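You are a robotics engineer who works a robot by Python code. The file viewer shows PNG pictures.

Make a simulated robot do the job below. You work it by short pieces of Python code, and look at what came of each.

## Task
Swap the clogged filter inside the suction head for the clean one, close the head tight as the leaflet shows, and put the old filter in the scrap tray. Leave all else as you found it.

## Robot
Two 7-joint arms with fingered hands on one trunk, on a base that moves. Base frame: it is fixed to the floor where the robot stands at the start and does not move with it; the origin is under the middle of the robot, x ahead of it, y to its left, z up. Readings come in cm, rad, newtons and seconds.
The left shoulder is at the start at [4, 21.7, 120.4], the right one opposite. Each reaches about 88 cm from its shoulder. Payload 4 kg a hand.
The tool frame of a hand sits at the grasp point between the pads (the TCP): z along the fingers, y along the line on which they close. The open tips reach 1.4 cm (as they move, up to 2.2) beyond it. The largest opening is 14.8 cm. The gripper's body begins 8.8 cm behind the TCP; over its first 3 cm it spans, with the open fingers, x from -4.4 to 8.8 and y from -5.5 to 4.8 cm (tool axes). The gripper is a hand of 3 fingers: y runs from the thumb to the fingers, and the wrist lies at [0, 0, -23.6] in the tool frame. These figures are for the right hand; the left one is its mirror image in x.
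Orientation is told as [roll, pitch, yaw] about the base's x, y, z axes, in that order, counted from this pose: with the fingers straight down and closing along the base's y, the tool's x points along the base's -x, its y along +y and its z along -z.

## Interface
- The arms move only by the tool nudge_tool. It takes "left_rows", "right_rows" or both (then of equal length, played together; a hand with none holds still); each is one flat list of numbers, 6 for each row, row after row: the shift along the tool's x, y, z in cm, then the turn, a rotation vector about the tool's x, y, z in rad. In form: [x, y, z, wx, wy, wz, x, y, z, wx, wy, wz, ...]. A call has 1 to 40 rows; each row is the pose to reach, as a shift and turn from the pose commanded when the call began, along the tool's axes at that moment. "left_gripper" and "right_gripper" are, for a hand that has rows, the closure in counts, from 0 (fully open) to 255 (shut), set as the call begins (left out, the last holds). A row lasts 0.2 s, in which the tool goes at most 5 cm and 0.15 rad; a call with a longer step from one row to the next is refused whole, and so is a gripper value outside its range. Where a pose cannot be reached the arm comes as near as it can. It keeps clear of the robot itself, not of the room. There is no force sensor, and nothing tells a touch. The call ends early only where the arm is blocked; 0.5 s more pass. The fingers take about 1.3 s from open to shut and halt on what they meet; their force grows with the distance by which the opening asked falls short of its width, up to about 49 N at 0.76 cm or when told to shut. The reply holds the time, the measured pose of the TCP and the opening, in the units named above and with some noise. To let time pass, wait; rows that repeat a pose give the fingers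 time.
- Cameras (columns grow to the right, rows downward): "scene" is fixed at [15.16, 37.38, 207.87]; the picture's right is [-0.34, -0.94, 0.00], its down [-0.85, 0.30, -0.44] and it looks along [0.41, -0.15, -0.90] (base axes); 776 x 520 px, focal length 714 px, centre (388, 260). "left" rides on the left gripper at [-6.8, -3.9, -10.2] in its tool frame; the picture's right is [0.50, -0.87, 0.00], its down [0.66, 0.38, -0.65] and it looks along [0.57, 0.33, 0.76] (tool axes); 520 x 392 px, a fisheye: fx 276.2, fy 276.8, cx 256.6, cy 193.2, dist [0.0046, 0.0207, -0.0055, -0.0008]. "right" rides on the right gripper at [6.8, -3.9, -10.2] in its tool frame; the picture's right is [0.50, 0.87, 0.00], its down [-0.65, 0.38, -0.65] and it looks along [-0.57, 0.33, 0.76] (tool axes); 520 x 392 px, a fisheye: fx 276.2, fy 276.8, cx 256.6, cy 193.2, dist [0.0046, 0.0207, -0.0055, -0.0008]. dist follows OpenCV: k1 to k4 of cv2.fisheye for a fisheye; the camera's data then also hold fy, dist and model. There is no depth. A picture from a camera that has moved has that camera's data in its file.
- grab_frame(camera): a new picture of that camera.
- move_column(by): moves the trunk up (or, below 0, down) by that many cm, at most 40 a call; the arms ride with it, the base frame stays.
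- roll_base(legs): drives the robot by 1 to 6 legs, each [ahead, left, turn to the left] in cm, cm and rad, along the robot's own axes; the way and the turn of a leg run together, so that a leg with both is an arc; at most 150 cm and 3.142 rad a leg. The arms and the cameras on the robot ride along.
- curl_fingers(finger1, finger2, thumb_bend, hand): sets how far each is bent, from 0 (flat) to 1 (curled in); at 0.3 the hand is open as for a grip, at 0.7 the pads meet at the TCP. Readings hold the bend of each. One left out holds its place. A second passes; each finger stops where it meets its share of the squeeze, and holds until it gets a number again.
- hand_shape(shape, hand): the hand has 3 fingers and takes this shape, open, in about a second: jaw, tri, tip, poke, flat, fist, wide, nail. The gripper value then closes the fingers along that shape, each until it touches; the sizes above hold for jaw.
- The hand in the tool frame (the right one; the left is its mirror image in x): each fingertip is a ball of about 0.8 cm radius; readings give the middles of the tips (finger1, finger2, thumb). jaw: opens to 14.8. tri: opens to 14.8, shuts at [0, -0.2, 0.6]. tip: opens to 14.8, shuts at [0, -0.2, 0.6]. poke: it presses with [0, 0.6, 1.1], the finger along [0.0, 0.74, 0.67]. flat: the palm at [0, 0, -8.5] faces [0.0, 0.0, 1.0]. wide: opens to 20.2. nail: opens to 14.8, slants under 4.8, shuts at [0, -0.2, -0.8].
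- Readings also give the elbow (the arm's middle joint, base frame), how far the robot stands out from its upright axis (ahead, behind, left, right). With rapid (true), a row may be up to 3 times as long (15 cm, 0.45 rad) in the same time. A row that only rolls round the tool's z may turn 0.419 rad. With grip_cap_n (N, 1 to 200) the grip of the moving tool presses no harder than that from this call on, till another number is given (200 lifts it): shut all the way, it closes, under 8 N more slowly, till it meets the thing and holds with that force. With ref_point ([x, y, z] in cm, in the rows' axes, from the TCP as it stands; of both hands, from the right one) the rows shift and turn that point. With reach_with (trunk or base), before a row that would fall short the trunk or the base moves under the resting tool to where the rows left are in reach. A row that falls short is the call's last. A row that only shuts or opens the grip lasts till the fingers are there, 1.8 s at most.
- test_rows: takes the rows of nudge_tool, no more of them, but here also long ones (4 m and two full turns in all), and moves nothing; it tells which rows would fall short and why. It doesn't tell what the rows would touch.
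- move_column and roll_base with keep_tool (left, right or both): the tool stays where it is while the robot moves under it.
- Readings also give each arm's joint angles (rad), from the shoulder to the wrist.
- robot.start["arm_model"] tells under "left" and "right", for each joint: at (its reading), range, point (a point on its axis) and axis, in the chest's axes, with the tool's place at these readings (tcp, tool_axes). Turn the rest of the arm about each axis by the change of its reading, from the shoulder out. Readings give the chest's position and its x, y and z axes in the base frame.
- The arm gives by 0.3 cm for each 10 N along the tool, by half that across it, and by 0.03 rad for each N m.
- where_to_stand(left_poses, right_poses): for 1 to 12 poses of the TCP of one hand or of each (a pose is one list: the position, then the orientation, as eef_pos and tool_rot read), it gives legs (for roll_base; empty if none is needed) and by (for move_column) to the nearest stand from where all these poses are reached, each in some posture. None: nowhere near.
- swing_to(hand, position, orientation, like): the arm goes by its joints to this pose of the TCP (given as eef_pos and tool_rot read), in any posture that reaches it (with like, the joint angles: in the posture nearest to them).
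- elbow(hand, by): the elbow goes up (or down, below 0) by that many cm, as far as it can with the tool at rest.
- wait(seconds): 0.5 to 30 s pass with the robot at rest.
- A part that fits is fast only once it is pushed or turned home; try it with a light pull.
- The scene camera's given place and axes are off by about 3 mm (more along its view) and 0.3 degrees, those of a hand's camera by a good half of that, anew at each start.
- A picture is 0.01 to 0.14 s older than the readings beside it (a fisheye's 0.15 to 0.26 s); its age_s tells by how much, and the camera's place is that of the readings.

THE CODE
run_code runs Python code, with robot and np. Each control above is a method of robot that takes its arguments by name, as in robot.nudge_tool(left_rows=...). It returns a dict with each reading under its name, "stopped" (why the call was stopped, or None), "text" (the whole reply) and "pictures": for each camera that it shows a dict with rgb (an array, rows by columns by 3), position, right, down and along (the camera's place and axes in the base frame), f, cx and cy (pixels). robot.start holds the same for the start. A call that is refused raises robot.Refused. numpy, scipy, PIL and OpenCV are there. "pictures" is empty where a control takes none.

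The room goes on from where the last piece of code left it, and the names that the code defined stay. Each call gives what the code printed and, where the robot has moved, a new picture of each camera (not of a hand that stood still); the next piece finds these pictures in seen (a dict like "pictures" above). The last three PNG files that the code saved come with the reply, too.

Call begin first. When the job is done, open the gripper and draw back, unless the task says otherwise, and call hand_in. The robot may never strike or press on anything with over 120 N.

Request:
begin()

```text
The code runs in /workdir/runs/start0.
time_s: 0.0
left_eef_pos: [35.9, 27.73, 109.31]
left_tool_rot: [-0.001, 0.002, -0.001]
left_finger_gap: 14.79
left_shape: jaw
left_bend: [0.3, 0.3, 0.3]
left_fingertips: [[-7.14, 4.12, 0.5], [7.11, 4.06, 0.58], [0.02, -8.22, 0.56]]
left_joint angles: [1.895, 1.061, -1.496, 2.243, -1.984, 2.175, -1.114]
left_elbow: [23.28, 52.16, 127.27]
right_eef_pos: [38.25, -2.16, 108.26]
right_tool_rot: [-0.001, 0.001, 0.0]
right_finger_gap: 14.78
right_shape: jaw
right_bend: [0.3, 0.3, 0.3]
right_fingertips: [[7.13, 4.15, 0.57], [-7.13, 4.08, 0.58], [0.0, -8.18, 0.54]]
right_joint angles: [1.695, 0.291, -1.319, 1.995, -2.136, 2.229, 2.517]
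right_elbow: [39.82, -29.23, 125.74]
trunk travel left (down, up): [-37.5, 13.1]
robot x, y, heading: [-0.16, -0.1, 0.002]
stands out: [47.0, 27.6, 58.7, 35.5]
chest position: [0.51, 0.14, 120.36]
chest axes: [[1.0, 0.0, -0.0041], [0.0, 1.0, -0.0013], [0.0041, 0.0013, 1.0]]
at 0 s; pictures: scene, right, left
```

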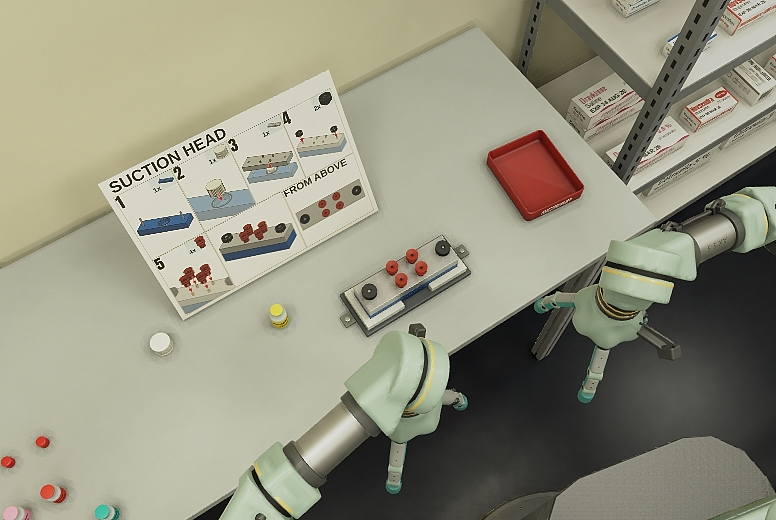

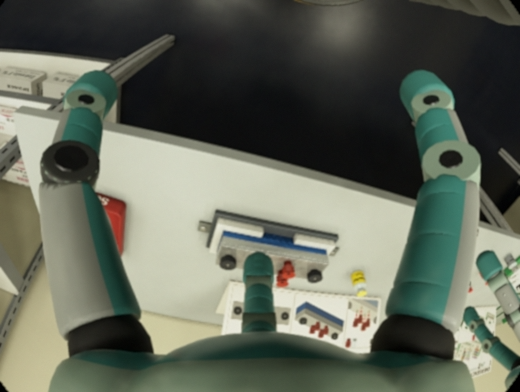

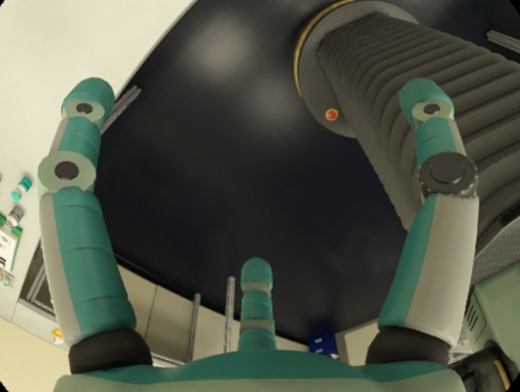

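```python
from PIL import Image
import cv2, json
print({k:v for k,v in robot.start.items() if k not in('pictures','text')})
s=robot.start['pictures']['scene']
print({k:v for k,v in s.items() if k!='rgb'})
def crop(p,box,name,sc=4):
    im=Image.fromarray(p['rgb'] if isinstance(p,dict) else p).crop(box)
    im=im.resize((int(im.width*sc),int(im.height*sc)),Image.LANCZOS); im.save(name)
crop(s,(90,60,390,330),'a.png',4)
crop(s,(320,210,490,350),'b.png',6)
```

```text
{'stopped': None, 'time_s': 0.0, 'left_eef_pos': [35.9, 27.73, 109.31], 'left_tool_rot': [-0.001, 0.002, -0.001], 'left_finger_gap': 14.79, 'left_shape': 'jaw', 'left_bend': [0.3, 0.3, 0.3], 'left_fingertips': [[-7.14, 4.12, 0.5], [7.11, 4.06, 0.58], [0.02, -8.22, 0.56]], 'left_joint angles': [1.895, 1.061, -1.496, 2.243, -1.984, 2.175, -1.114], 'left_elbow': [23.28, 52.16, 127.27], 'right_eef_pos': [38.25, -2.16, 108.26], 'right_tool_rot': [-0.001, 0.001, 0.0], 'right_finger_gap': 14.78, 'right_shape': 'jaw', 'right_bend': [0.3, 0.3, 0.3], 'right_fingertips': [[7.13, 4.15, 0.57], [-7.13, 4.08, 0.58], [0.0, -8.18, 0.54]], 'right_joint angles': [1.695, 0.291, -1.319, 1.995, -2.136, 2.229, 2.517], 'right_elbow': [39.82, -29.23, 125.74], 'trunk travel left (down, up)': [-37.5, 13.1], 'robot x, y, heading': [-0.16, -0.1, 0.002], 'stands out': [47.0, 27.6, 58.7, 35.5], 'chest position': [0.51, 0.14, 120.36], 'chest axes': [[1.0, 0.0, -0.0041], [0.0, 1.0, -0.0013], [0.0041, 0.0013, 1.0]], 'arm_model': {'left': {'at': [1.89473, 1.06116, -1.49557, 2.24205, -1.98426, 2.17451, -1.11387], 'range': [[-1.15192, 2.96706], [-0.40143, 2.56563], [-2.56563, 2.56563], [0.03491, 2.51327], [-2.86234, 2.86234], [-2.86234, 2.86234], [-3.00197, 3.00197]], 'point': [[3.5, 14.49, 0.12], [3.5, 21.5, 0.12], [8.56, 31.06, 1.86], [22.78,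 51.91, 6.96], [28.37, 44.84, 9.56], [34.78, 27.39, 12.89], [34.82, 27.4, 7.39]], 'axis': [[0.0, -1.0, -0.0013], [-0.3222, -0.0012, 0.9467], [-0.4618, -0.8727, -0.1583], [0.3835, -0.0355, -0.9229], [-0.339, 0.9241, -0.1764], [0.3782, 0.7763, 0.5043], [-0.0073, -0.0017, 1.0]], 'slides': [False, False, False, False, False, False, False], 'tcp': [34.95, 27.43, -10.68], 'tool_axes': [[-1.0, -0.0001, -0.0073], [-0.0001, 1.0, 0.0017], [0.0073, 0.0017, -1.0]]}, 'right': {'at': [1.69506, 0.29217, -1.31895, 1.99456, -2.13698, 2.22844, 2.51764], 'range': [[-1.15192, 2.96706], [-0.40143, 2.56563], [-2.56563, 2.56563], [0.03491, 2.51327], [-2.86234, 2.86234], [-2.86234, 2.86234], [-3.00197, 3.00197]], 'point': [[3.5, -14.79, 0.08], [3.5, -21.81, 0.07], [13.91, -24.97, 1.41], [38.93, -29.55, 5.39], [40.34, -20.63, 7.93], [37.18, -2.43, 11.87], [37.22, -2.42, 6.37]], 'axis': [[0.0, -1.0, -0.0013], [0.1281, 0.0013, -0.9918], [0.9497, -0.2883, 0.1223], [-0.1953, -0.2399, 0.951], [-0.1673, 0.9636, 0.2087], [-0.6992, 0.5069, -0.5042], [0.007, 0.0018, -1.0]], 'slides': [False, False, False, False, False, False, False], 'tcp': [37.35, -2.39, -11.69], 'tool_axes': [[-1.0, 0.0, -0.007], [0.0, 1.0, 0.0018], [0.007, 0.0018, -1.0]]}}}
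{'position': array([ 15.16,  37.38, 207.87]), 'right': array([-0.3362, -0.9418,  0.    ]), 'down': array([-0.8468,  0.3023, -0.4376]), 'along': array([ 0.4121, -0.1471, -0.8992]), 'f': 714.3, 'cx': 388.0, 'cy': 260.0, 'age_s': 0.067}
at 0 s; pictures: a.png, b.png
```

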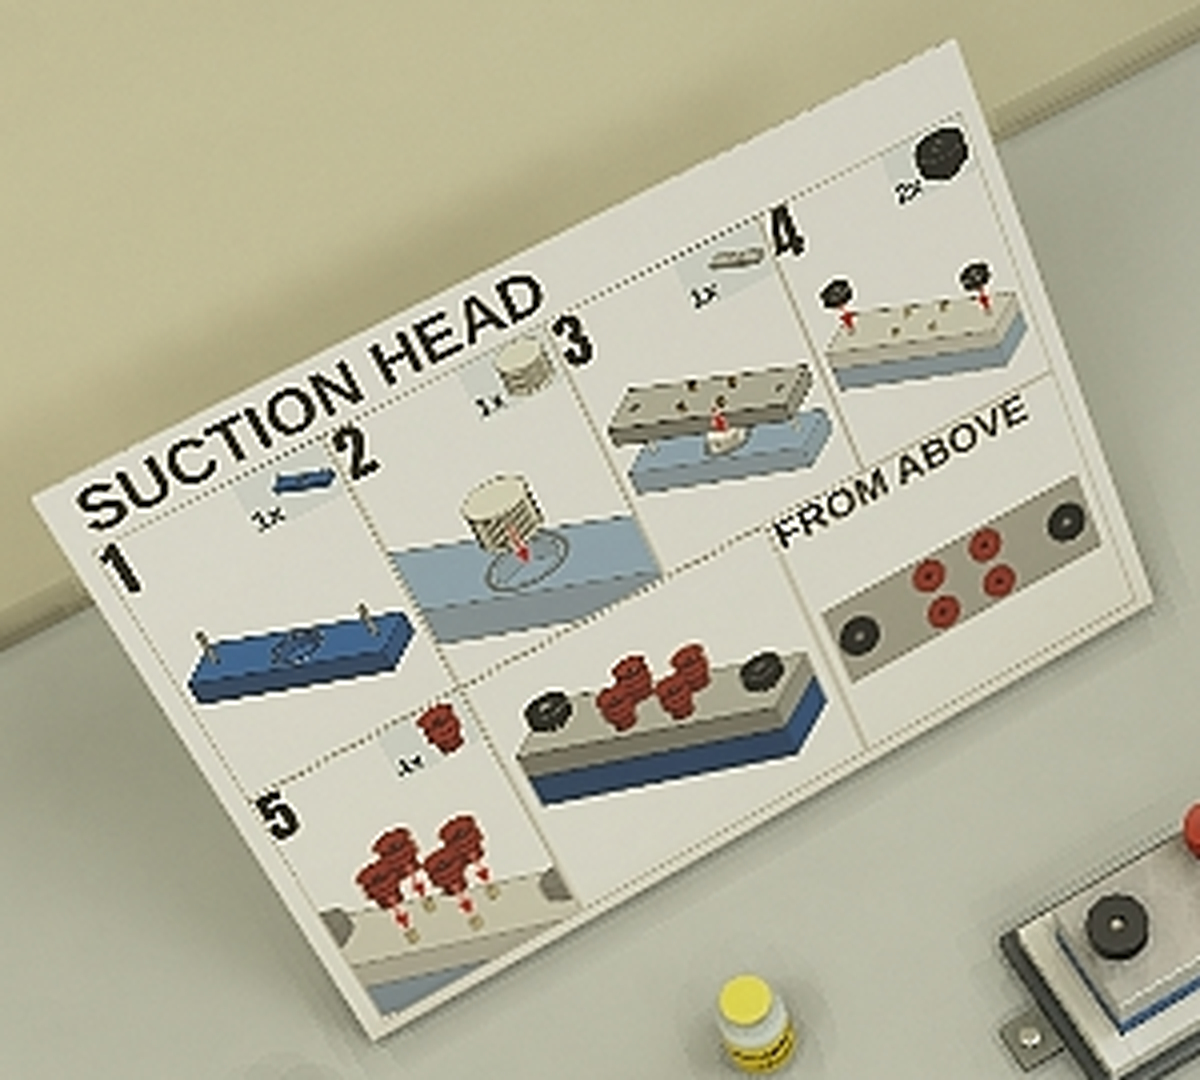

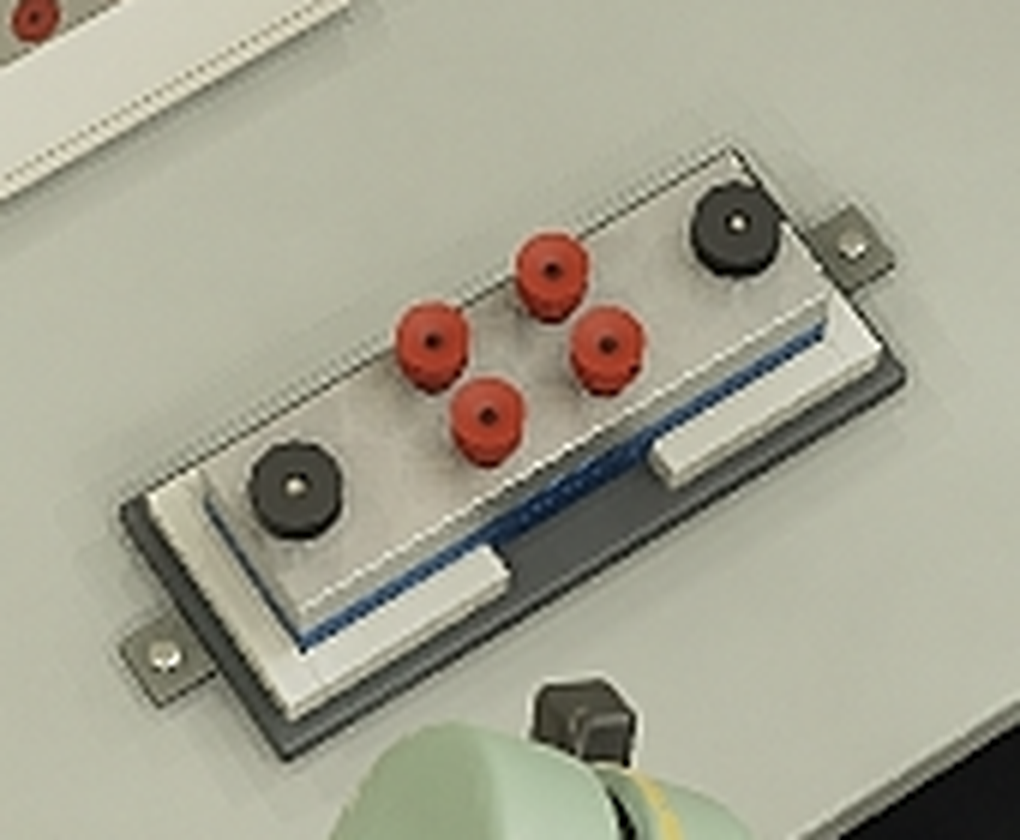

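```python
from scipy.spatial.transform import Rotation as Rot
np.set_printoptions(precision=3,suppress=True)
R0=np.diag([-1.,1,-1])
def rpy2R(r): return Rot.from_euler('xyz',r).as_matrix()@R0
def R2rpy(R): return Rot.from_matrix(R@R0).as_euler('xyz')
def ray(p,uv):
    u,v=uv
    if 'dist' in p and p.get('dist') is not None:
        K=np.array([[p['f'],0,p['cx']],[0,p.get('fy',p['f']),p['cy']],[0,0,1.]])
        xd=np.array([(u-p['cx'])/p['f'],(v-p['cy'])/p.get('fy',p['f'])]); td=np.linalg.norm(xd)
        k=p['dist']; t=td
        for i in range(20):
            t=td/(1+k[0]*t**2+k[1]*t**4+k[2]*t**6+k[3]*t**8)
        d=np.array([*(xd/max(td,1e-9)*np.sin(t)),np.cos(t)])
    else:
        d=np.array([(u-p['cx'])/p['f'],(v-p['cy'])/p['f'],1.])
    w=d[0]*np.array(p['right'])+d[1]*np.array(p['down'])+d[2]*np.array(p['along'])
    return np.array(p['position'],float),w/np.linalg.norm(w)
def proj(p,X):
    X=np.atleast_2d(np.array(X,float))-np.array(p['position'])
    c=np.stack([X@np.array(p['right']),X@np.array(p['down']),X@np.array(p['along'])],1)
    if 'dist' in p and p.get('dist') is not None:
        r=np.hypot(c[:,0],c[:,1]); t=np.arctan2(r,c[:,2]); k=p['dist']
        td=t*(1+k[0]*t**2+k[1]*t**4+k[2]*t**6+k[3]*t**8)
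        s=td/np.maximum(r,1e-9)
        o=np.stack([p['cx']+p['f']*s*c[:,0],p['cy']+p.get('fy',p['f'])*s*c[:,1]],1)
    else:
        o=np.stack([p['cx']+p['f']*c[:,0]/c[:,2],p['cy']+p['f']*c[:,1]/c[:,2]],1)
    return o[0] if len(o)==1 else o
def onz(p,uv,z):
    o,d=ray(p,uv); return o+d*(z-o[2])/d[2]
def tri(obs):
    A=np.zeros((3,3));b=np.zeros(3)
    for p,uv in obs:
        o,d=ray(p,uv); M=np.eye(3)-np.outer(d,d); A+=M;b+=M@o
    X=np.linalg.solve(A,b)
    return X,[np.round(proj(p,X)-uv,1) for p,uv in obs]
r0=robot.start['pictures']['right']; s0=s
print({k:v for k,v in r0.items() if k!='rgb'})
crop(r0,(180,190,390,330),'a.png',6)
crop(s0,(130,280,310,380),'b.png',6)
crop(s0,(470,110,600,240),'c.png',6)
print(tri([(s0,(369.3,291)),(r0,(315,275))]))
print(tri([(s0,(442.8,247.2)),(r0,(228,262))]))
print(tri([(s0,(461.8,250.5)),(r0,(204,227))]))
```

```text
{'position': array([ 31.55,  -6.03, 118.49]), 'right': array([-0.501,  0.866, -0.001]), 'down': array([0.655, 0.38 , 0.653]), 'along': array([ 0.565,  0.326, -0.758]), 'f': 276.2, 'cx': 256.6, 'cy': 193.2, 'fy': 276.8, 'dist': array([ 0.005,  0.021, -0.005, -0.001]), 'model': 'fisheye', 'age_s': 0.256}
(array([63.082, 23.859, 92.274]), [array([-0.5,  2.6]), array([-2.1,  1.5])])
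(array([66.938,  8.519, 92.194]), [array([-0.9,  2.1]), array([-2.1,  1.1])])
(array([67.995,  3.721, 85.713]), [array([-0.9,  1.9]), array([-1.9,  0.9])])
at 0 s; pictures: a.png, b.png, c.png
```

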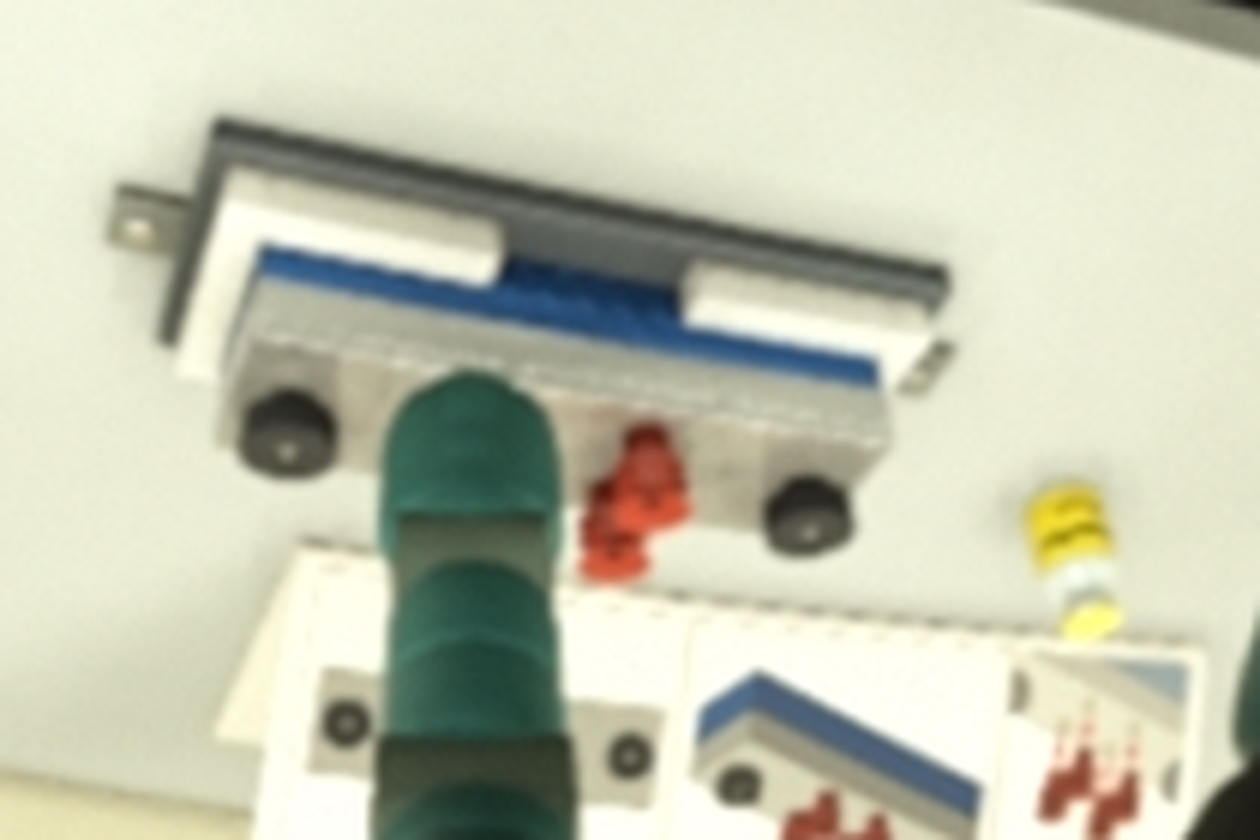

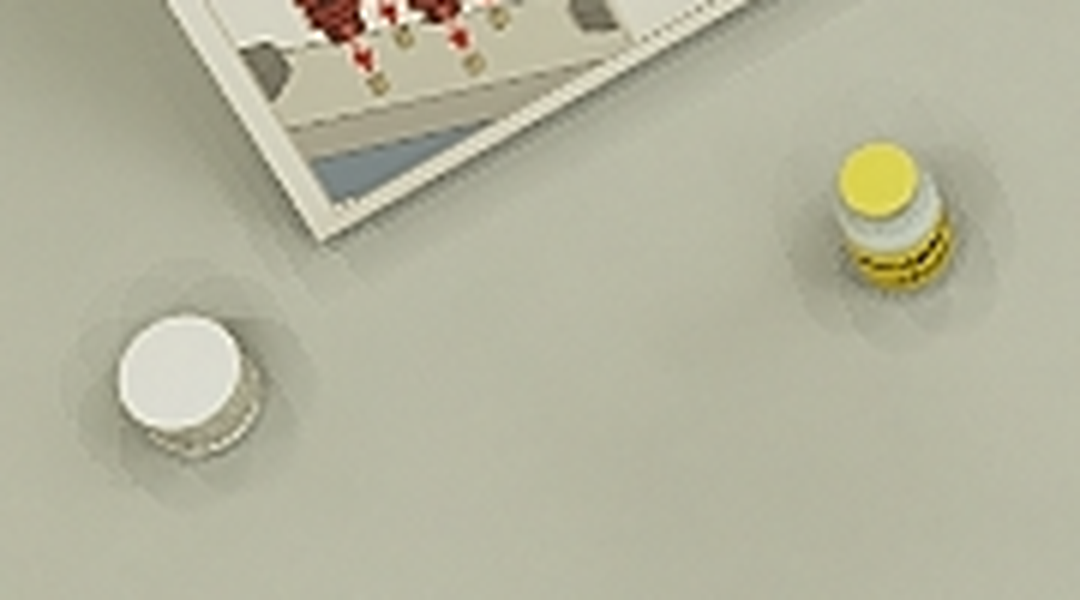

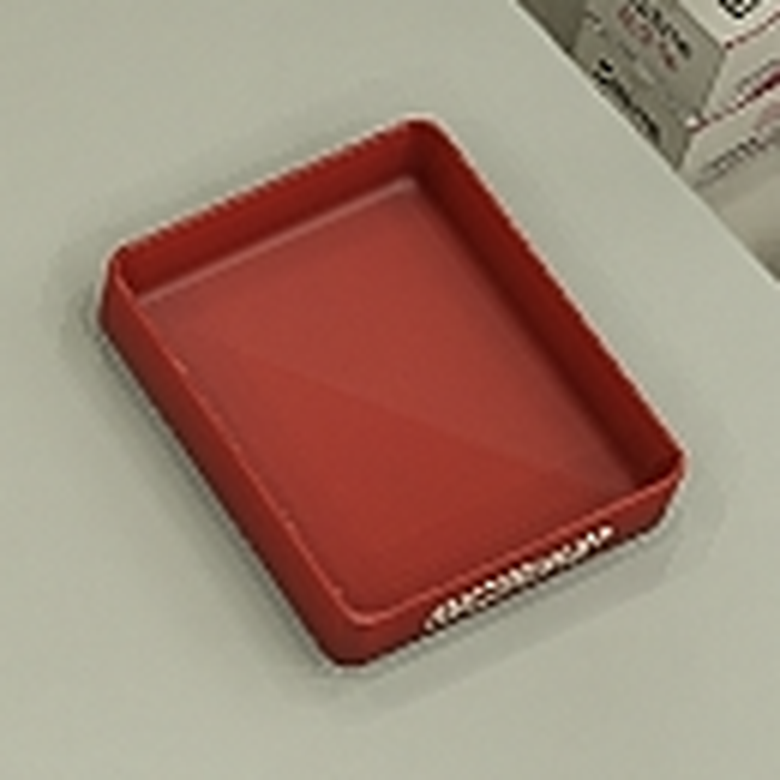

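```python
for n,uv,z in [('edge1',(200,513),85),('edge2',(450,353),85),('edge3',(655,222),85),('corner far',(475,26),85),('back',(0,267),85),('filter',(160,342),88),('vial',(279,322),85),('tray1',(540,130),88),('tray2',(584,187),88),('tray3',(529,214),88),('tray4',(487,153),88),('leaf bl',(184,320),85),('leaf br',(379,211),85),('red',(43,443),88),('red2',(52,493),88),('teal',(106,513),88)]:
    print(n,onz(s0,uv,z))
for P in ([63,24,93],[67,8.5,93],[66,58,88],[70,-15,90]):
  for h in('left','right'):
    for yaw in (-1.5,0,1.5,3.1):
        try:
            r=robot.where_to_stand(**{h+'_poses':[P+[0,0,yaw]]}); print(P,h,yaw,r['text'][:200].replace('\n',' '))
        except Exception as e: print(e)
```

```text
edge1 [38.547 61.606 85.   ]
edge2 [50.198 13.03  85.   ]
edge3 [ 61.658 -34.893  85.   ]
corner far [120.589 -21.278  85.   ]
back [94.91 87.35 85.  ]
filter [68.465 61.144 88.   ]
vial [66.278 40.376 85.   ]
tray1 [ 87.512 -21.495  88.   ]
tray2 [ 72.17  -23.843  88.   ]
tray3 [ 70.245 -11.128  88.   ]
tray4 [85.955 -9.052 88.   ]
leaf bl [72.526 56.713 85.   ]
leaf br [82.226 15.331 85.   ]
red [57.538 83.041 88.   ]
red2 [48.986 82.768 88.   ]
teal [43.007 75.107 88.   ]
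[63, 24, 93] left -1.5 legs: [[7.5, 0.0, 0.0]] by: 0.0
[63, 24, 93] left 0 legs: [[7.5, 0.0, 0.0]] by: 0.0
[63, 24, 93] left 1.5 legs: [[7.5, 0.0, 0.0]] by: 0.0
[63, 24, 93] left 3.1 legs: [[7.5, 0.0, 0.0]] by: 0.0
[63, 24, 93] right -1.5 legs: [[15.0, 22.5, 0.0]] by: 0.0
[63, 24, 93] right 0 legs: [[15.0, 22.5, 0.0]] by: 0.0
[63, 24, 93] right 1.5 legs: [[15.0, 22.5, 0.0]] by: 0.0
[63, 24, 93] right 3.1 legs: [[15.0, 22.5, 0.0]] by: 0.0
[67, 8.5, 93] left -1.5 legs: [[15.0, 0.0, 0.0]] by: 0.0
[67, 8.5, 93] left 0 legs: [[15.0, 0.0, 0.0]] by: 0.0
[67, 8.5, 93] left 1.5 legs: [[15.0, 0.0, 0.0]] by: 0.0
[67, 8.5, 93] left 3.1 legs: [[15.0, 0.0, 0.0]] by: 0.0
[67, 8.5, 93] right -1.5 legs: [[15.0, 15.0, 0.0]] by: 0.0
[67, 8.5, 93] right 0 legs: [[15.0, 15.0, 0.0]] by: 0.0
[67, 8.5, 93] right 1.5 legs: [[15.0, 15.0, 0.0]] by: 0.0
[67, 8.5, 93] right 3.1 legs: [[15.0, 15.0, 0.0]] by: 0.0
[66, 58, 88] left -1.5 legs: [[22.5, 7.5, 0.0]] by: 0.0
[66, 58, 88] left 0 legs: [[22.5, 7.5, 0.0]] by: 0.0
[66, 58, 88] left 1.5 legs: [[22.5, 7.5, 0.0]] by: 0.0
[66, 58, 88] left 3.1 legs: [[22.5, 7.5, 0.0]] by: 0.0
[66, 58, 88] right -1.5 legs: [[15.0, 52.5, 0.0], [0.0, 0.0, 0.262]] by: 0.0
[66, 58, 88] right 0 legs: [[15.0, 52.5, 0.0], [0.0, 0.0, 0.262]] by: 0.0
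[66, 58, 88] right 1.5 legs: [[15.0, 52.5, 0.0], [0.0, 0.0, 0.262]] by: 0.0
[66, 58, 88] right 3.1 legs: [[15.0, 52.5, 0.0], [0.0, 0.0, 0.262]] by: 0.0
[70, -15, 90] left -1.5 legs: [[15.0, -15.0, 0.0], [0.0, 0.0, -0.262]] by: 0.0
[70, -15, 90] left 0 legs: [[15.0, -15.0, 0.0], [0.0, 0.0, -0.262]] by: 0.0
[70, -15, 90] left 1.5 legs: [[15.0, -15.0, 0.0], [0.0, 0.0, -0.262]] by: 0.0
[70, -15, 90] left 3.1 legs: [[15.0, -15.0, 0.0], [0.0, 0.0, -0.262]] by: 0.0
[70, -15, 90] right -1.5 legs: [[15.0, 7.5, 0.0]] by: 0.0
[70, -15, 90] right 0 legs: [[15.0, 7.5, 0.0]] by: 0.0
[70, -15, 90] right 1.5 legs: [[15.0, 7.5, 0.0]] by: 0.0
[70, -15, 90] right 3.1 legs: [[15.0, 7.5, 0.0]] by: 0.0
at 0 s; pictures: scene
```

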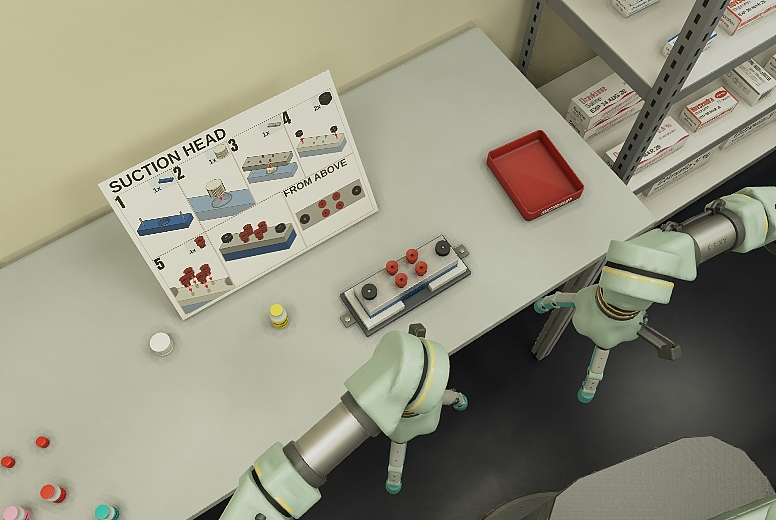

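```python
ST={}
def upd(r):
    global ST
    for k,v in r.items():
        if k not in('pictures','text'): ST[k]=v
    if r.get('stopped'): print('STOPPED',r['stopped'])
    return r
upd(robot.start)
r=upd(robot.roll_base(legs=[[0,0,0.233],[14,0,0]])); print(r['text'])
```

```text
time_s: 3.2
left_eef_pos: [42.17, 38.57, 109.38]
left_tool_rot: [-0.001, 0.001, 0.236]
left_finger_gap: 14.79
left_shape: jaw
left_bend: [0.3, 0.3, 0.3]
left_fingertips: [[-7.14, 4.12, 0.5], [7.11, 4.06, 0.58], [0.02, -8.22, 0.56]]
left_joint angles: [1.895, 1.063, -1.494, 2.243, -1.983, 2.175, -1.115]
left_elbow: [24.32, 59.11, 127.32]
right_eef_pos: [51.55, 10.1, 108.34]
right_tool_rot: [-0.002, 0.002, 0.236]
right_finger_gap: 14.78
right_shape: jaw
right_bend: [0.3, 0.3, 0.3]
right_fingertips: [[7.13, 4.15, 0.57], [-7.13, 4.08, 0.58], [0.0, -8.18, 0.54]]
right_joint angles: [1.695, 0.291, -1.319, 1.995, -2.136, 2.229, 2.519]
right_elbow: [59.22, -16.02, 125.93]
trunk travel left (down, up): [-37.5, 13.1]
robot x, y, heading: [13.7, 3.44, 0.235]
stands out: [46.9, 27.6, 58.7, 35.5]
chest position: [14.25, 3.58, 120.35]
chest axes: [[0.9724, 0.2334, -0.0034], [-0.2334, 0.9724, -0.0013], [0.003, 0.0021, 1.0]]
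at 3 s; pictures: scene, right, left
```

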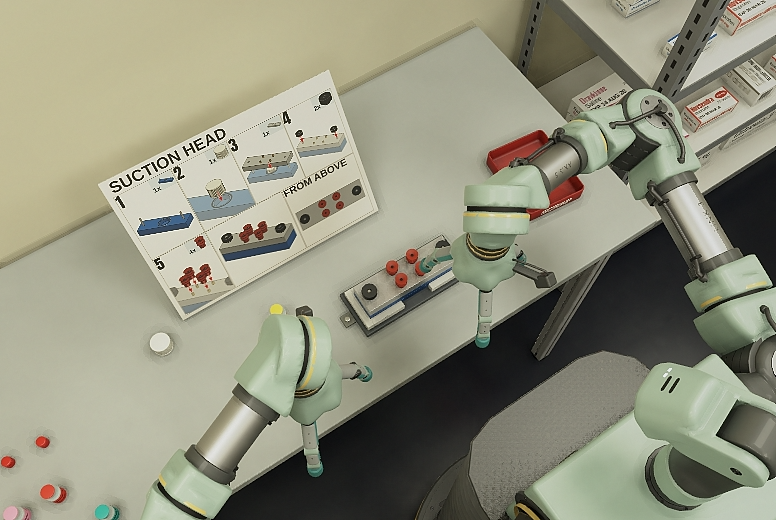

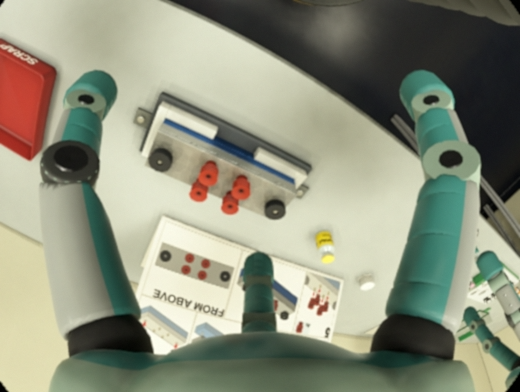

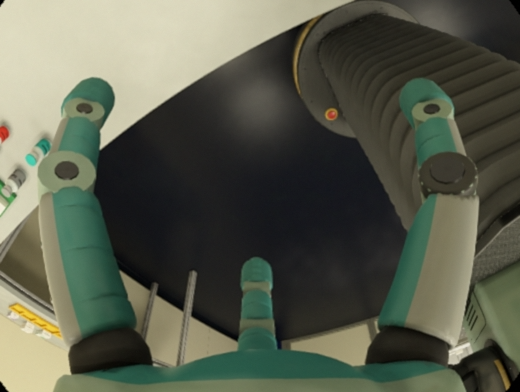

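```python
HD=0.235
RT=Rot.from_euler('z',HD).as_matrix()
def W(n,t,z): return RT@np.array([n,t,z],float)
def T(p): return RT.T@np.array(p,float)
def Ryaw(y,roll=0,pitch=0): return RT@Rot.from_euler('xy',[roll,pitch]).as_matrix()@Rot.from_euler('z',y).as_matrix()@R0
def pose(h): return np.array(ST[h+'_eef_pos'],float),rpy2R(ST[h+'_tool_rot'])
CMD={}
def sync(h): CMD[h]=pose(h)
sync('left');sync('right')
def mkrows(h,wps,step=3.0,astep=0.12):
    p0,Rc=CMD[h]; rows=[]; p,R=p0,Rc
    for (q,Q) in wps:
        q=np.array(q,float); rv=Rot.from_matrix(R.T@Q).as_rotvec()
        n=int(max(1,np.ceil(np.linalg.norm(q-p)/step-1e-6),np.ceil(np.linalg.norm(rv)/astep-1e-6)))
        for i in range(1,n+1):
            a=i/n; pp=p+(q-p)*a; RR=R@Rot.from_rotvec(rv*a).as_matrix()
            rows.append((pp,RR))
        p,R=q,Q
    return rows
def rel(h,rows):
    p0,Rc=CMD[h]; out=[]
    for pp,RR in rows: out+=list(Rc.T@(pp-p0))+list(Rot.from_matrix(Rc.T@RR).as_rotvec())
    return [float(x) for x in out]
LAST={}
def play(h,rows,grip=None,**kw):
    r=None
    while rows:
        ch,rows=rows[:40],rows[40:]
        a={h+'_rows':rel(h,ch)}
        if grip is not None: a[h+'_gripper']=int(grip)
        r=upd(robot.nudge_tool(**a,**kw)); LAST.update(r['pictures'])
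        CMD[h]=ch[-1]
        p,R=pose(h); e=np.linalg.norm(p-CMD[h][0]); ea=np.linalg.norm(Rot.from_matrix(R.T@CMD[h][1]).as_rotvec())
        if r['stopped'] or e>1.0 or ea>0.12:
            print('OFF',e,ea,r['text'][:600]); sync(h); raise RuntimeError('fell short')
    return r
def go(h,p=None,R=None,step=3.0,astep=0.12,grip=None,hold=0,**kw):
    p=CMD[h][0] if p is None else np.array(p,float); R=CMD[h][1] if R is None else R
    rows=mkrows(h,[(p,R)],step,astep); rows+= [rows[-1]]*hold
    return play(h,rows,grip,**kw)
def yawof(R): 
    M=RT.T@R@R0; return np.arctan2(M[1,0],M[0,0])
def rep(h):
    p,R=pose(h); print(h,'T',T(p),'err',T(p-CMD[h][0]),'rerr',RT.T@Rot.from_matrix(R@CMD[h][1].T).as_rotvec(),'yaw %.3f'%yawof(R),'gap',ST[h+'_finger_gap'],'bend',ST[h+'_bend'],'\n   q',ST[h+'_joint angles'],'elb',T(ST[h+'_elbow']),'t',ST['time_s'])
def grab(c):
    r=upd(robot.grab_frame(camera=c)); return r['pictures'][c]
def test(h,wps,**k):
    rows=mkrows(h,wps,step=k.get('step',5),astep=k.get('astep',0.3))
    return robot.test_rows(**{h+'_rows':rel(h,rows)})['text']
r1=seen['right']
print(tri([(r0,(315,275)),(r1,(274.5,209.5))]),tri([(r0,(228,262)),(r1,(159,160))]))
for n,uv,z in [('post',(540,355),0),('postmid',(622,178),90),('postmid',(622,178),100)]:
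    print(n,T(onz(s0,uv,z)))
print(T([63,23.9,92]),T([66.9,8.5,92]))
rep('left');rep('right')
go('right',W(62,0,103),Ryaw(0)); rep('right')
```

```text
(array([63.002, 24.359, 91.852]), [array([-0., -0.]), array([-0.,  0.])]) (array([66.287,  8.496, 92.415]), [array([-0.7,  0.2]), array([ 1. , -0.1])])
post [ 56.04  -43.589   0.   ]
postmid [ 61.494 -46.288  90.   ]
postmid [ 58.266 -39.576 100.   ]
[66.833  8.574 92.   ] [67.04  -7.311 92.   ]
left T [ 49.992  27.691 109.38 ] err [0. 0. 0.] rerr [0. 0. 0.] yaw 0.001 gap 14.79 bend [0.3, 0.3, 0.3] 
   q [1.895, 1.063, -1.494, 2.243, -1.983, 2.175, -1.115] elb [ 37.415  51.823 127.32 ] t 3.2
right T [ 52.485  -2.181 108.34 ] err [0. 0. 0.] rerr [0. 0. 0.] yaw 0.001 gap 14.78 bend [0.3, 0.3, 0.3] 
   q [1.695, 0.291, -1.319, 1.995, -2.136, 2.229, 2.519] elb [ 53.862 -29.369 125.93 ] t 3.2
right T [ 61.85   -0.001 103.16 ] err [-0.15  -0.001  0.16 ] rerr [-0.002  0.002  0.001] yaw 0.001 gap 14.78 bend [0.3, 0.3, 0.3] 
   q [1.642, 0.227, -1.457, 1.646, -2.206, 2.091, 2.286] elb [ 54.369 -26.734 123.59 ] t 5.3
at 5 s; pictures: scene, right
```

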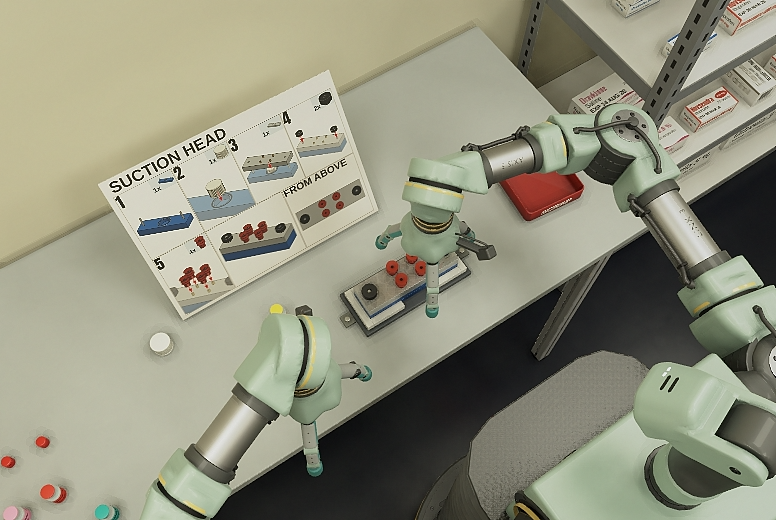

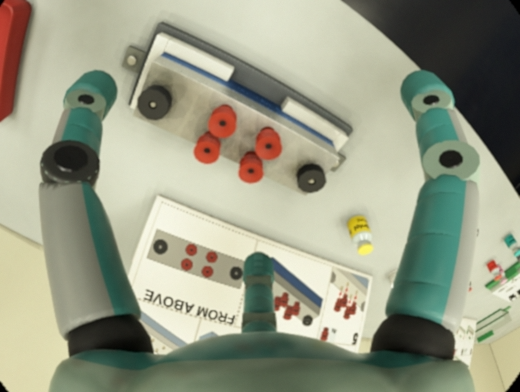

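```python
r2=grab('right')
crop(r2,(110,10,370,210),'a.png',5)
go('right',W(66,12,110),Ryaw(0,pitch=-0.5)); rep('right')
r3=grab('right')
im=Image.fromarray(r3['rgb']).rotate(180).resize((1560,1176),Image.LANCZOS); im.save('b.png')
```

```text
right T [ 65.738  11.685 109.87 ] err [-0.262 -0.315 -0.13 ] rerr [-0.004  0.002 -0.005] yaw -0.003 gap 14.78 bend [0.3, 0.3, 0.3] 
   q [1.808, -0.061, -1.515, 1.592, -2.508, 2.021, 2.534] elb [ 53.353 -16.249 129.05 ] t 7.0
at 7 s; pictures: scene, right, a.png, b.png
```

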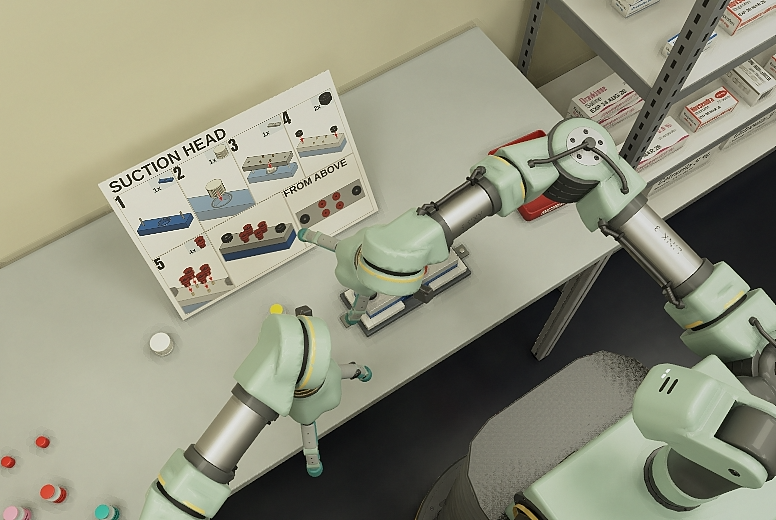

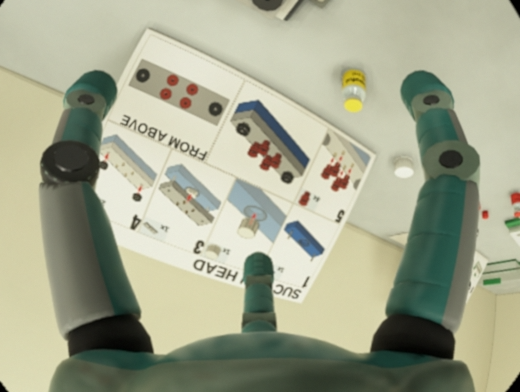

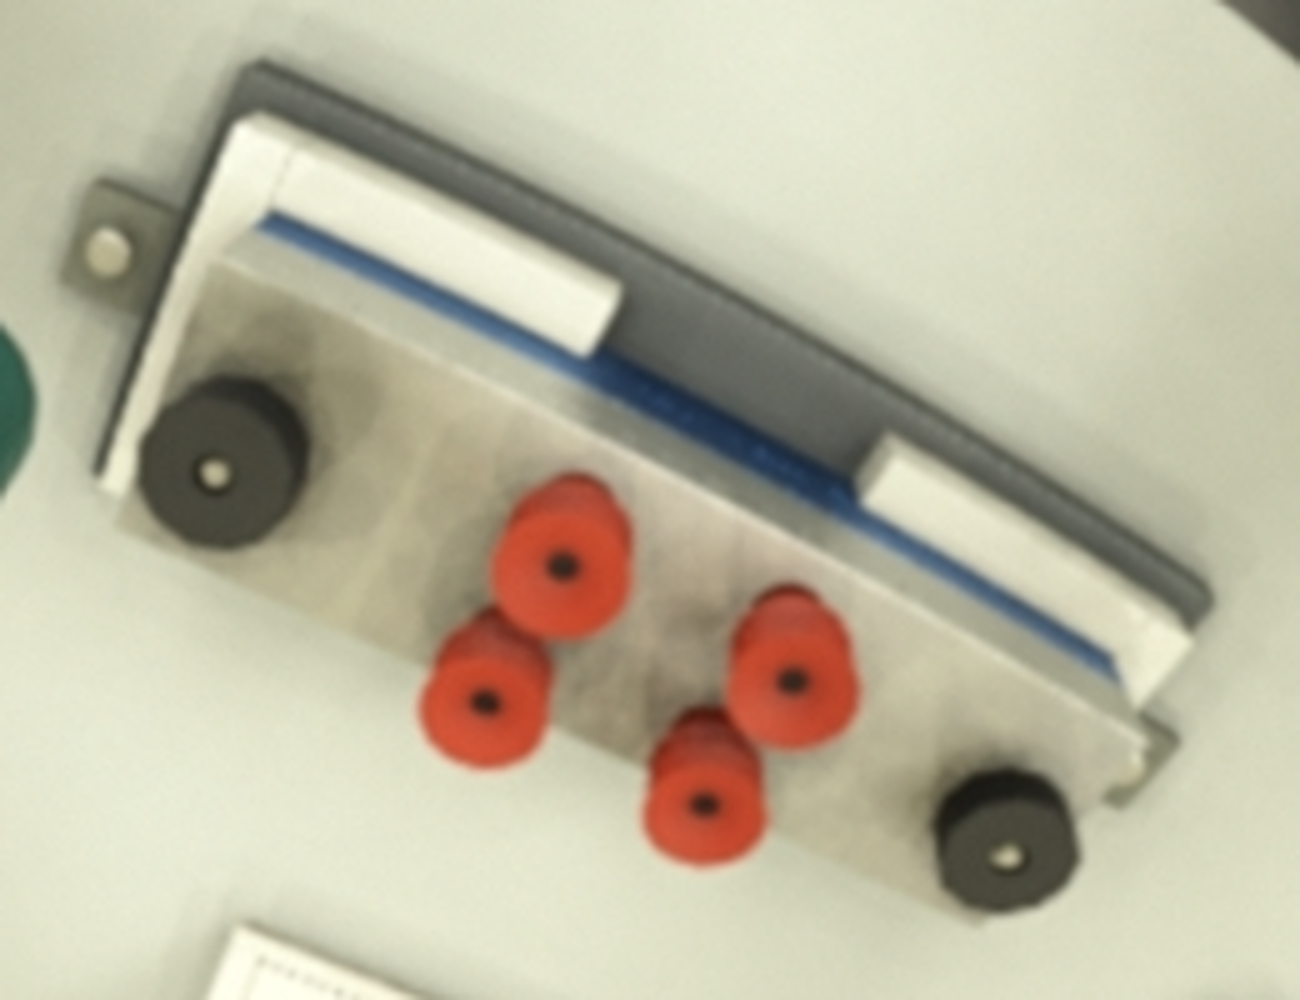

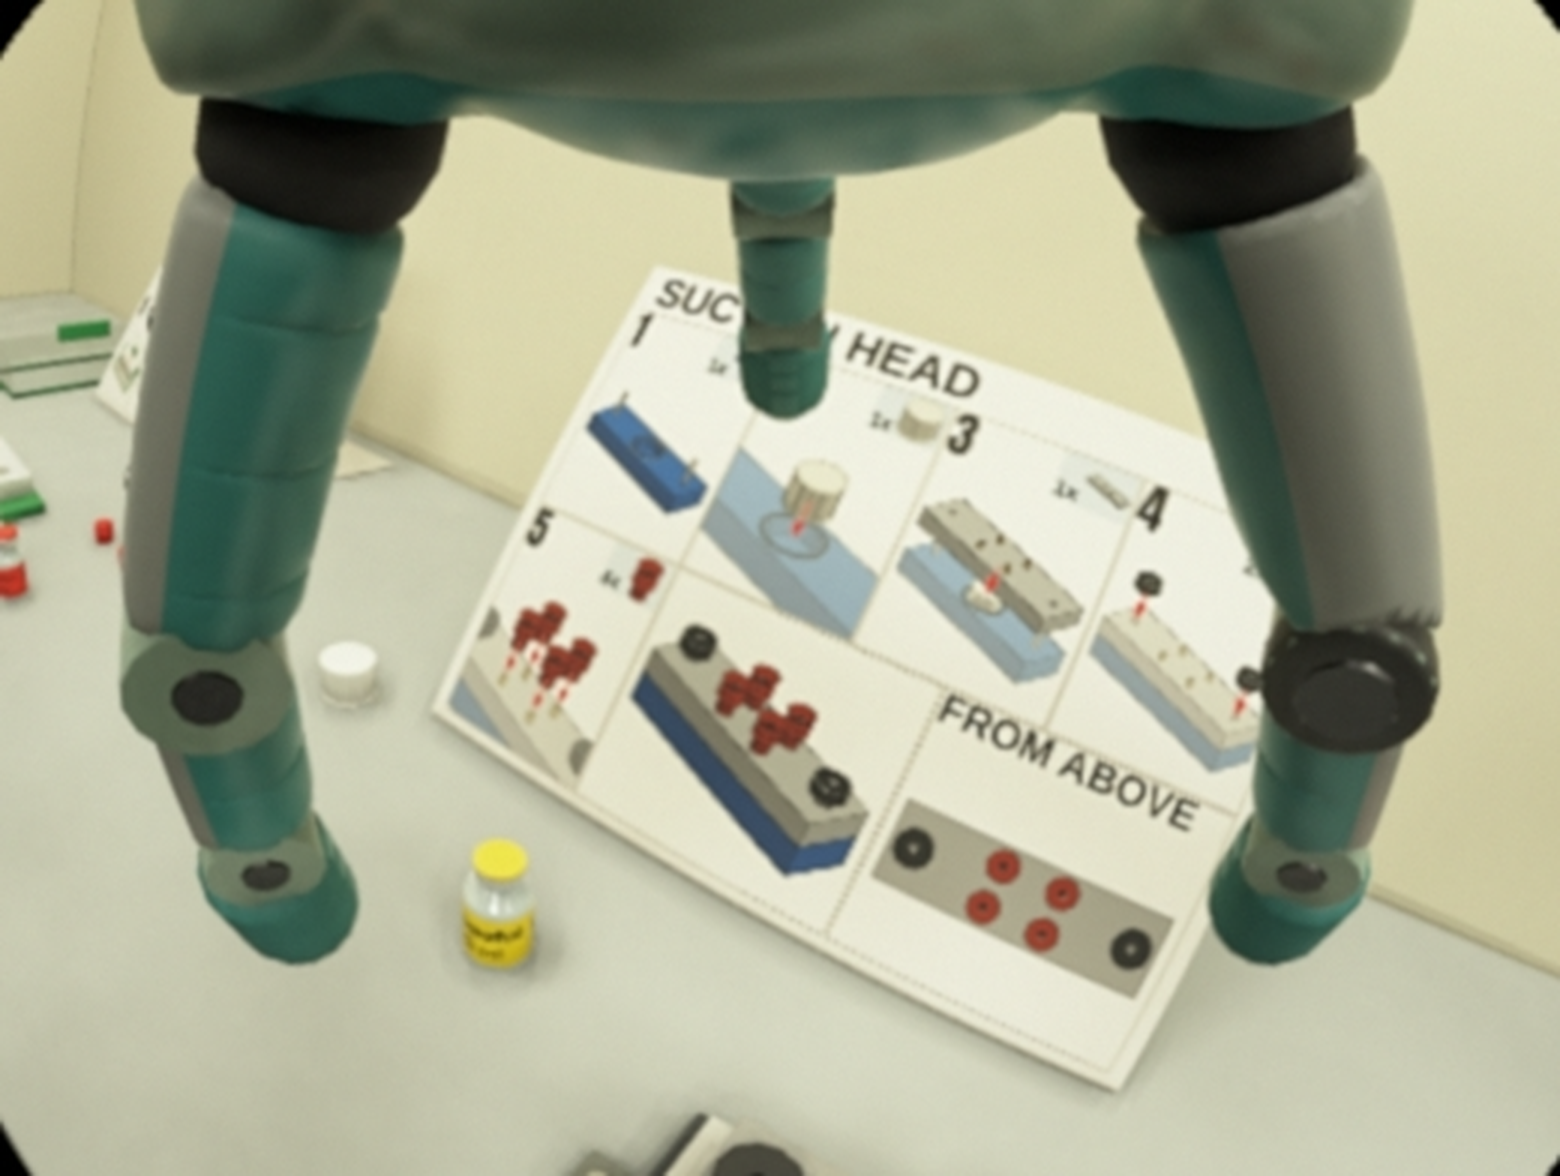

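```python
def goto(h,p=None,R=None,n=1,**kw):
    p=CMD[h][0] if p is None else np.array(p,float); R=CMD[h][1] if R is None else R
    r=go(h,p,R,**kw)
    for i in range(n):
        sync(h); r=go(h,p,R)
    return r
def yawrows(h,p,y0,y1,astep=0.14,p0=None):
    p0=CMD[h][0] if p0 is None else p0
    n=int(max(1,np.ceil(abs(y1-y0)/astep),np.ceil(np.linalg.norm(p-p0)/3)))
    return [(p0+(p-p0)*i/n,Ryaw(y0+(y1-y0)*i/n)) for i in range(1,n+1)]
def snap(c):
    robot.wait(seconds=0.5)
    p=dict(grab(c)); p['tcp']=pose(c) if c!='scene' else None; return p
go('right',W(64,0,104),Ryaw(0)); sync('right')
views=[]
y=0
for (n,t,z,y1) in [(66,0,100,-0.52),(66,-6,100,-0.52),(66,7,100,-0.52),(67,0,100,1.05),(67,0,100,2.62),(67,-6,100,2.62),(67,7,100,2.62),(67,0,100,4.19)]:
    play('right',yawrows('right',W(n,t,z),y,y1)); y=y1; rep('right'); sync('right')
    views.append(snap('right'))
def sheet(ps,name,cols=3,box=None,sc=1):
    ims=[Image.fromarray(p['rgb']) for p in ps]
    if box: ims=[i.crop(box) for i in ims]
    ims=[i.resize((int(i.width*sc),int(i.height*sc)),Image.LANCZOS) for i in ims]
    w,h=ims[0].size; S=Image.new('RGB',(w*cols,h*((len(ims)+cols-1)//cols)))
    for k,i in enumerate(ims): S.paste(i,(w*(k%cols),h*(k//cols)))
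    S.save(name)
sheet(views,'a.png')
```

```text
right T [66.016 -0.166 99.93 ] err [ 0.016 -0.166 -0.07 ] rerr [-0.001  0.005  0.004] yaw -0.516 gap 14.78 bend [0.3, 0.3, 0.3] 
   q [1.566, 0.197, -1.45, 1.475, -2.295, 2.086, 2.655] elb [ 54.893 -25.965 120.48 ] t 10.6
right T [66.172 -5.869 99.96 ] err [ 0.172  0.131 -0.04 ] rerr [ 0.001 -0.008  0.003] yaw -0.517 gap 14.78 bend [0.3, 0.3, 0.3] 
   q [1.562, 0.342, -1.436, 1.587, -2.302, 2.096, 2.615] elb [ 53.668 -31.081 120.22 ] t 12.2
right T [66.045  6.871 99.91 ] err [ 0.045 -0.129 -0.09 ] rerr [-0.004  0.001 -0.005] yaw -0.525 gap 14.78 bend [0.3, 0.3, 0.3] 
   q [1.576, 0.007, -1.449, 1.293, -2.313, 2.087, 2.672] elb [ 54.94  -18.984 120.75 ] t 14.3
right T [ 66.921   0.049 100.31 ] err [-0.079  0.049  0.31 ] rerr [-0.002  0.003 -0.002] yaw 1.048 gap 14.78 bend [0.3, 0.3, 0.3] 
   q [1.698, 0.182, -1.642, 1.426, -2.039, 1.871, 1.166] elb [ 54.209 -25.472 124.46 ] t 17.9
right T [66.903 -0.07  99.85 ] err [-0.097 -0.07  -0.15 ] rerr [-0.     0.001 -0.001] yaw 2.619 gap 14.78 bend [0.3, 0.3, 0.3] 
   q [1.78, 0.175, -1.785, 1.428, -1.868, 1.714, -0.356] elb [ 54.169 -25.082 127.17 ] t 21.3
right T [66.81  -6.125 99.92 ] err [-0.19  -0.125 -0.08 ] rerr [ 0.007 -0.003  0.001] yaw 2.621 gap 14.78 bend [0.3, 0.3, 0.3] 
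   q [1.756, 0.335, -1.768, 1.553, -1.922, 1.717, -0.384] elb [ 53.608 -31.076 126.87 ] t 22.9
right T [ 67.288   7.252 100.07 ] err [0.288 0.252 0.07 ] rerr [-0.003  0.001  0.001] yaw 2.621 gap 14.78 bend [0.3, 0.3, 0.3] 
   q [1.74, -0.023, -1.756, 1.222, -1.887, 1.751, -0.374] elb [ 54.278 -18.054 126.54 ] t 25.4
right T [67.166  0.001 99.99 ] err [ 0.166  0.001 -0.01 ] rerr [-0.005  0.002  0.003] yaw -2.090 gap 14.78 bend [0.3, 0.3, 0.3] 
   q [1.815, 0.157, -1.871, 1.422, -1.775, 1.623, -1.909] elb [ 54.158 -24.524 128.71 ] t 29.0
at 29 s; pictures: scene, right, a.png
```

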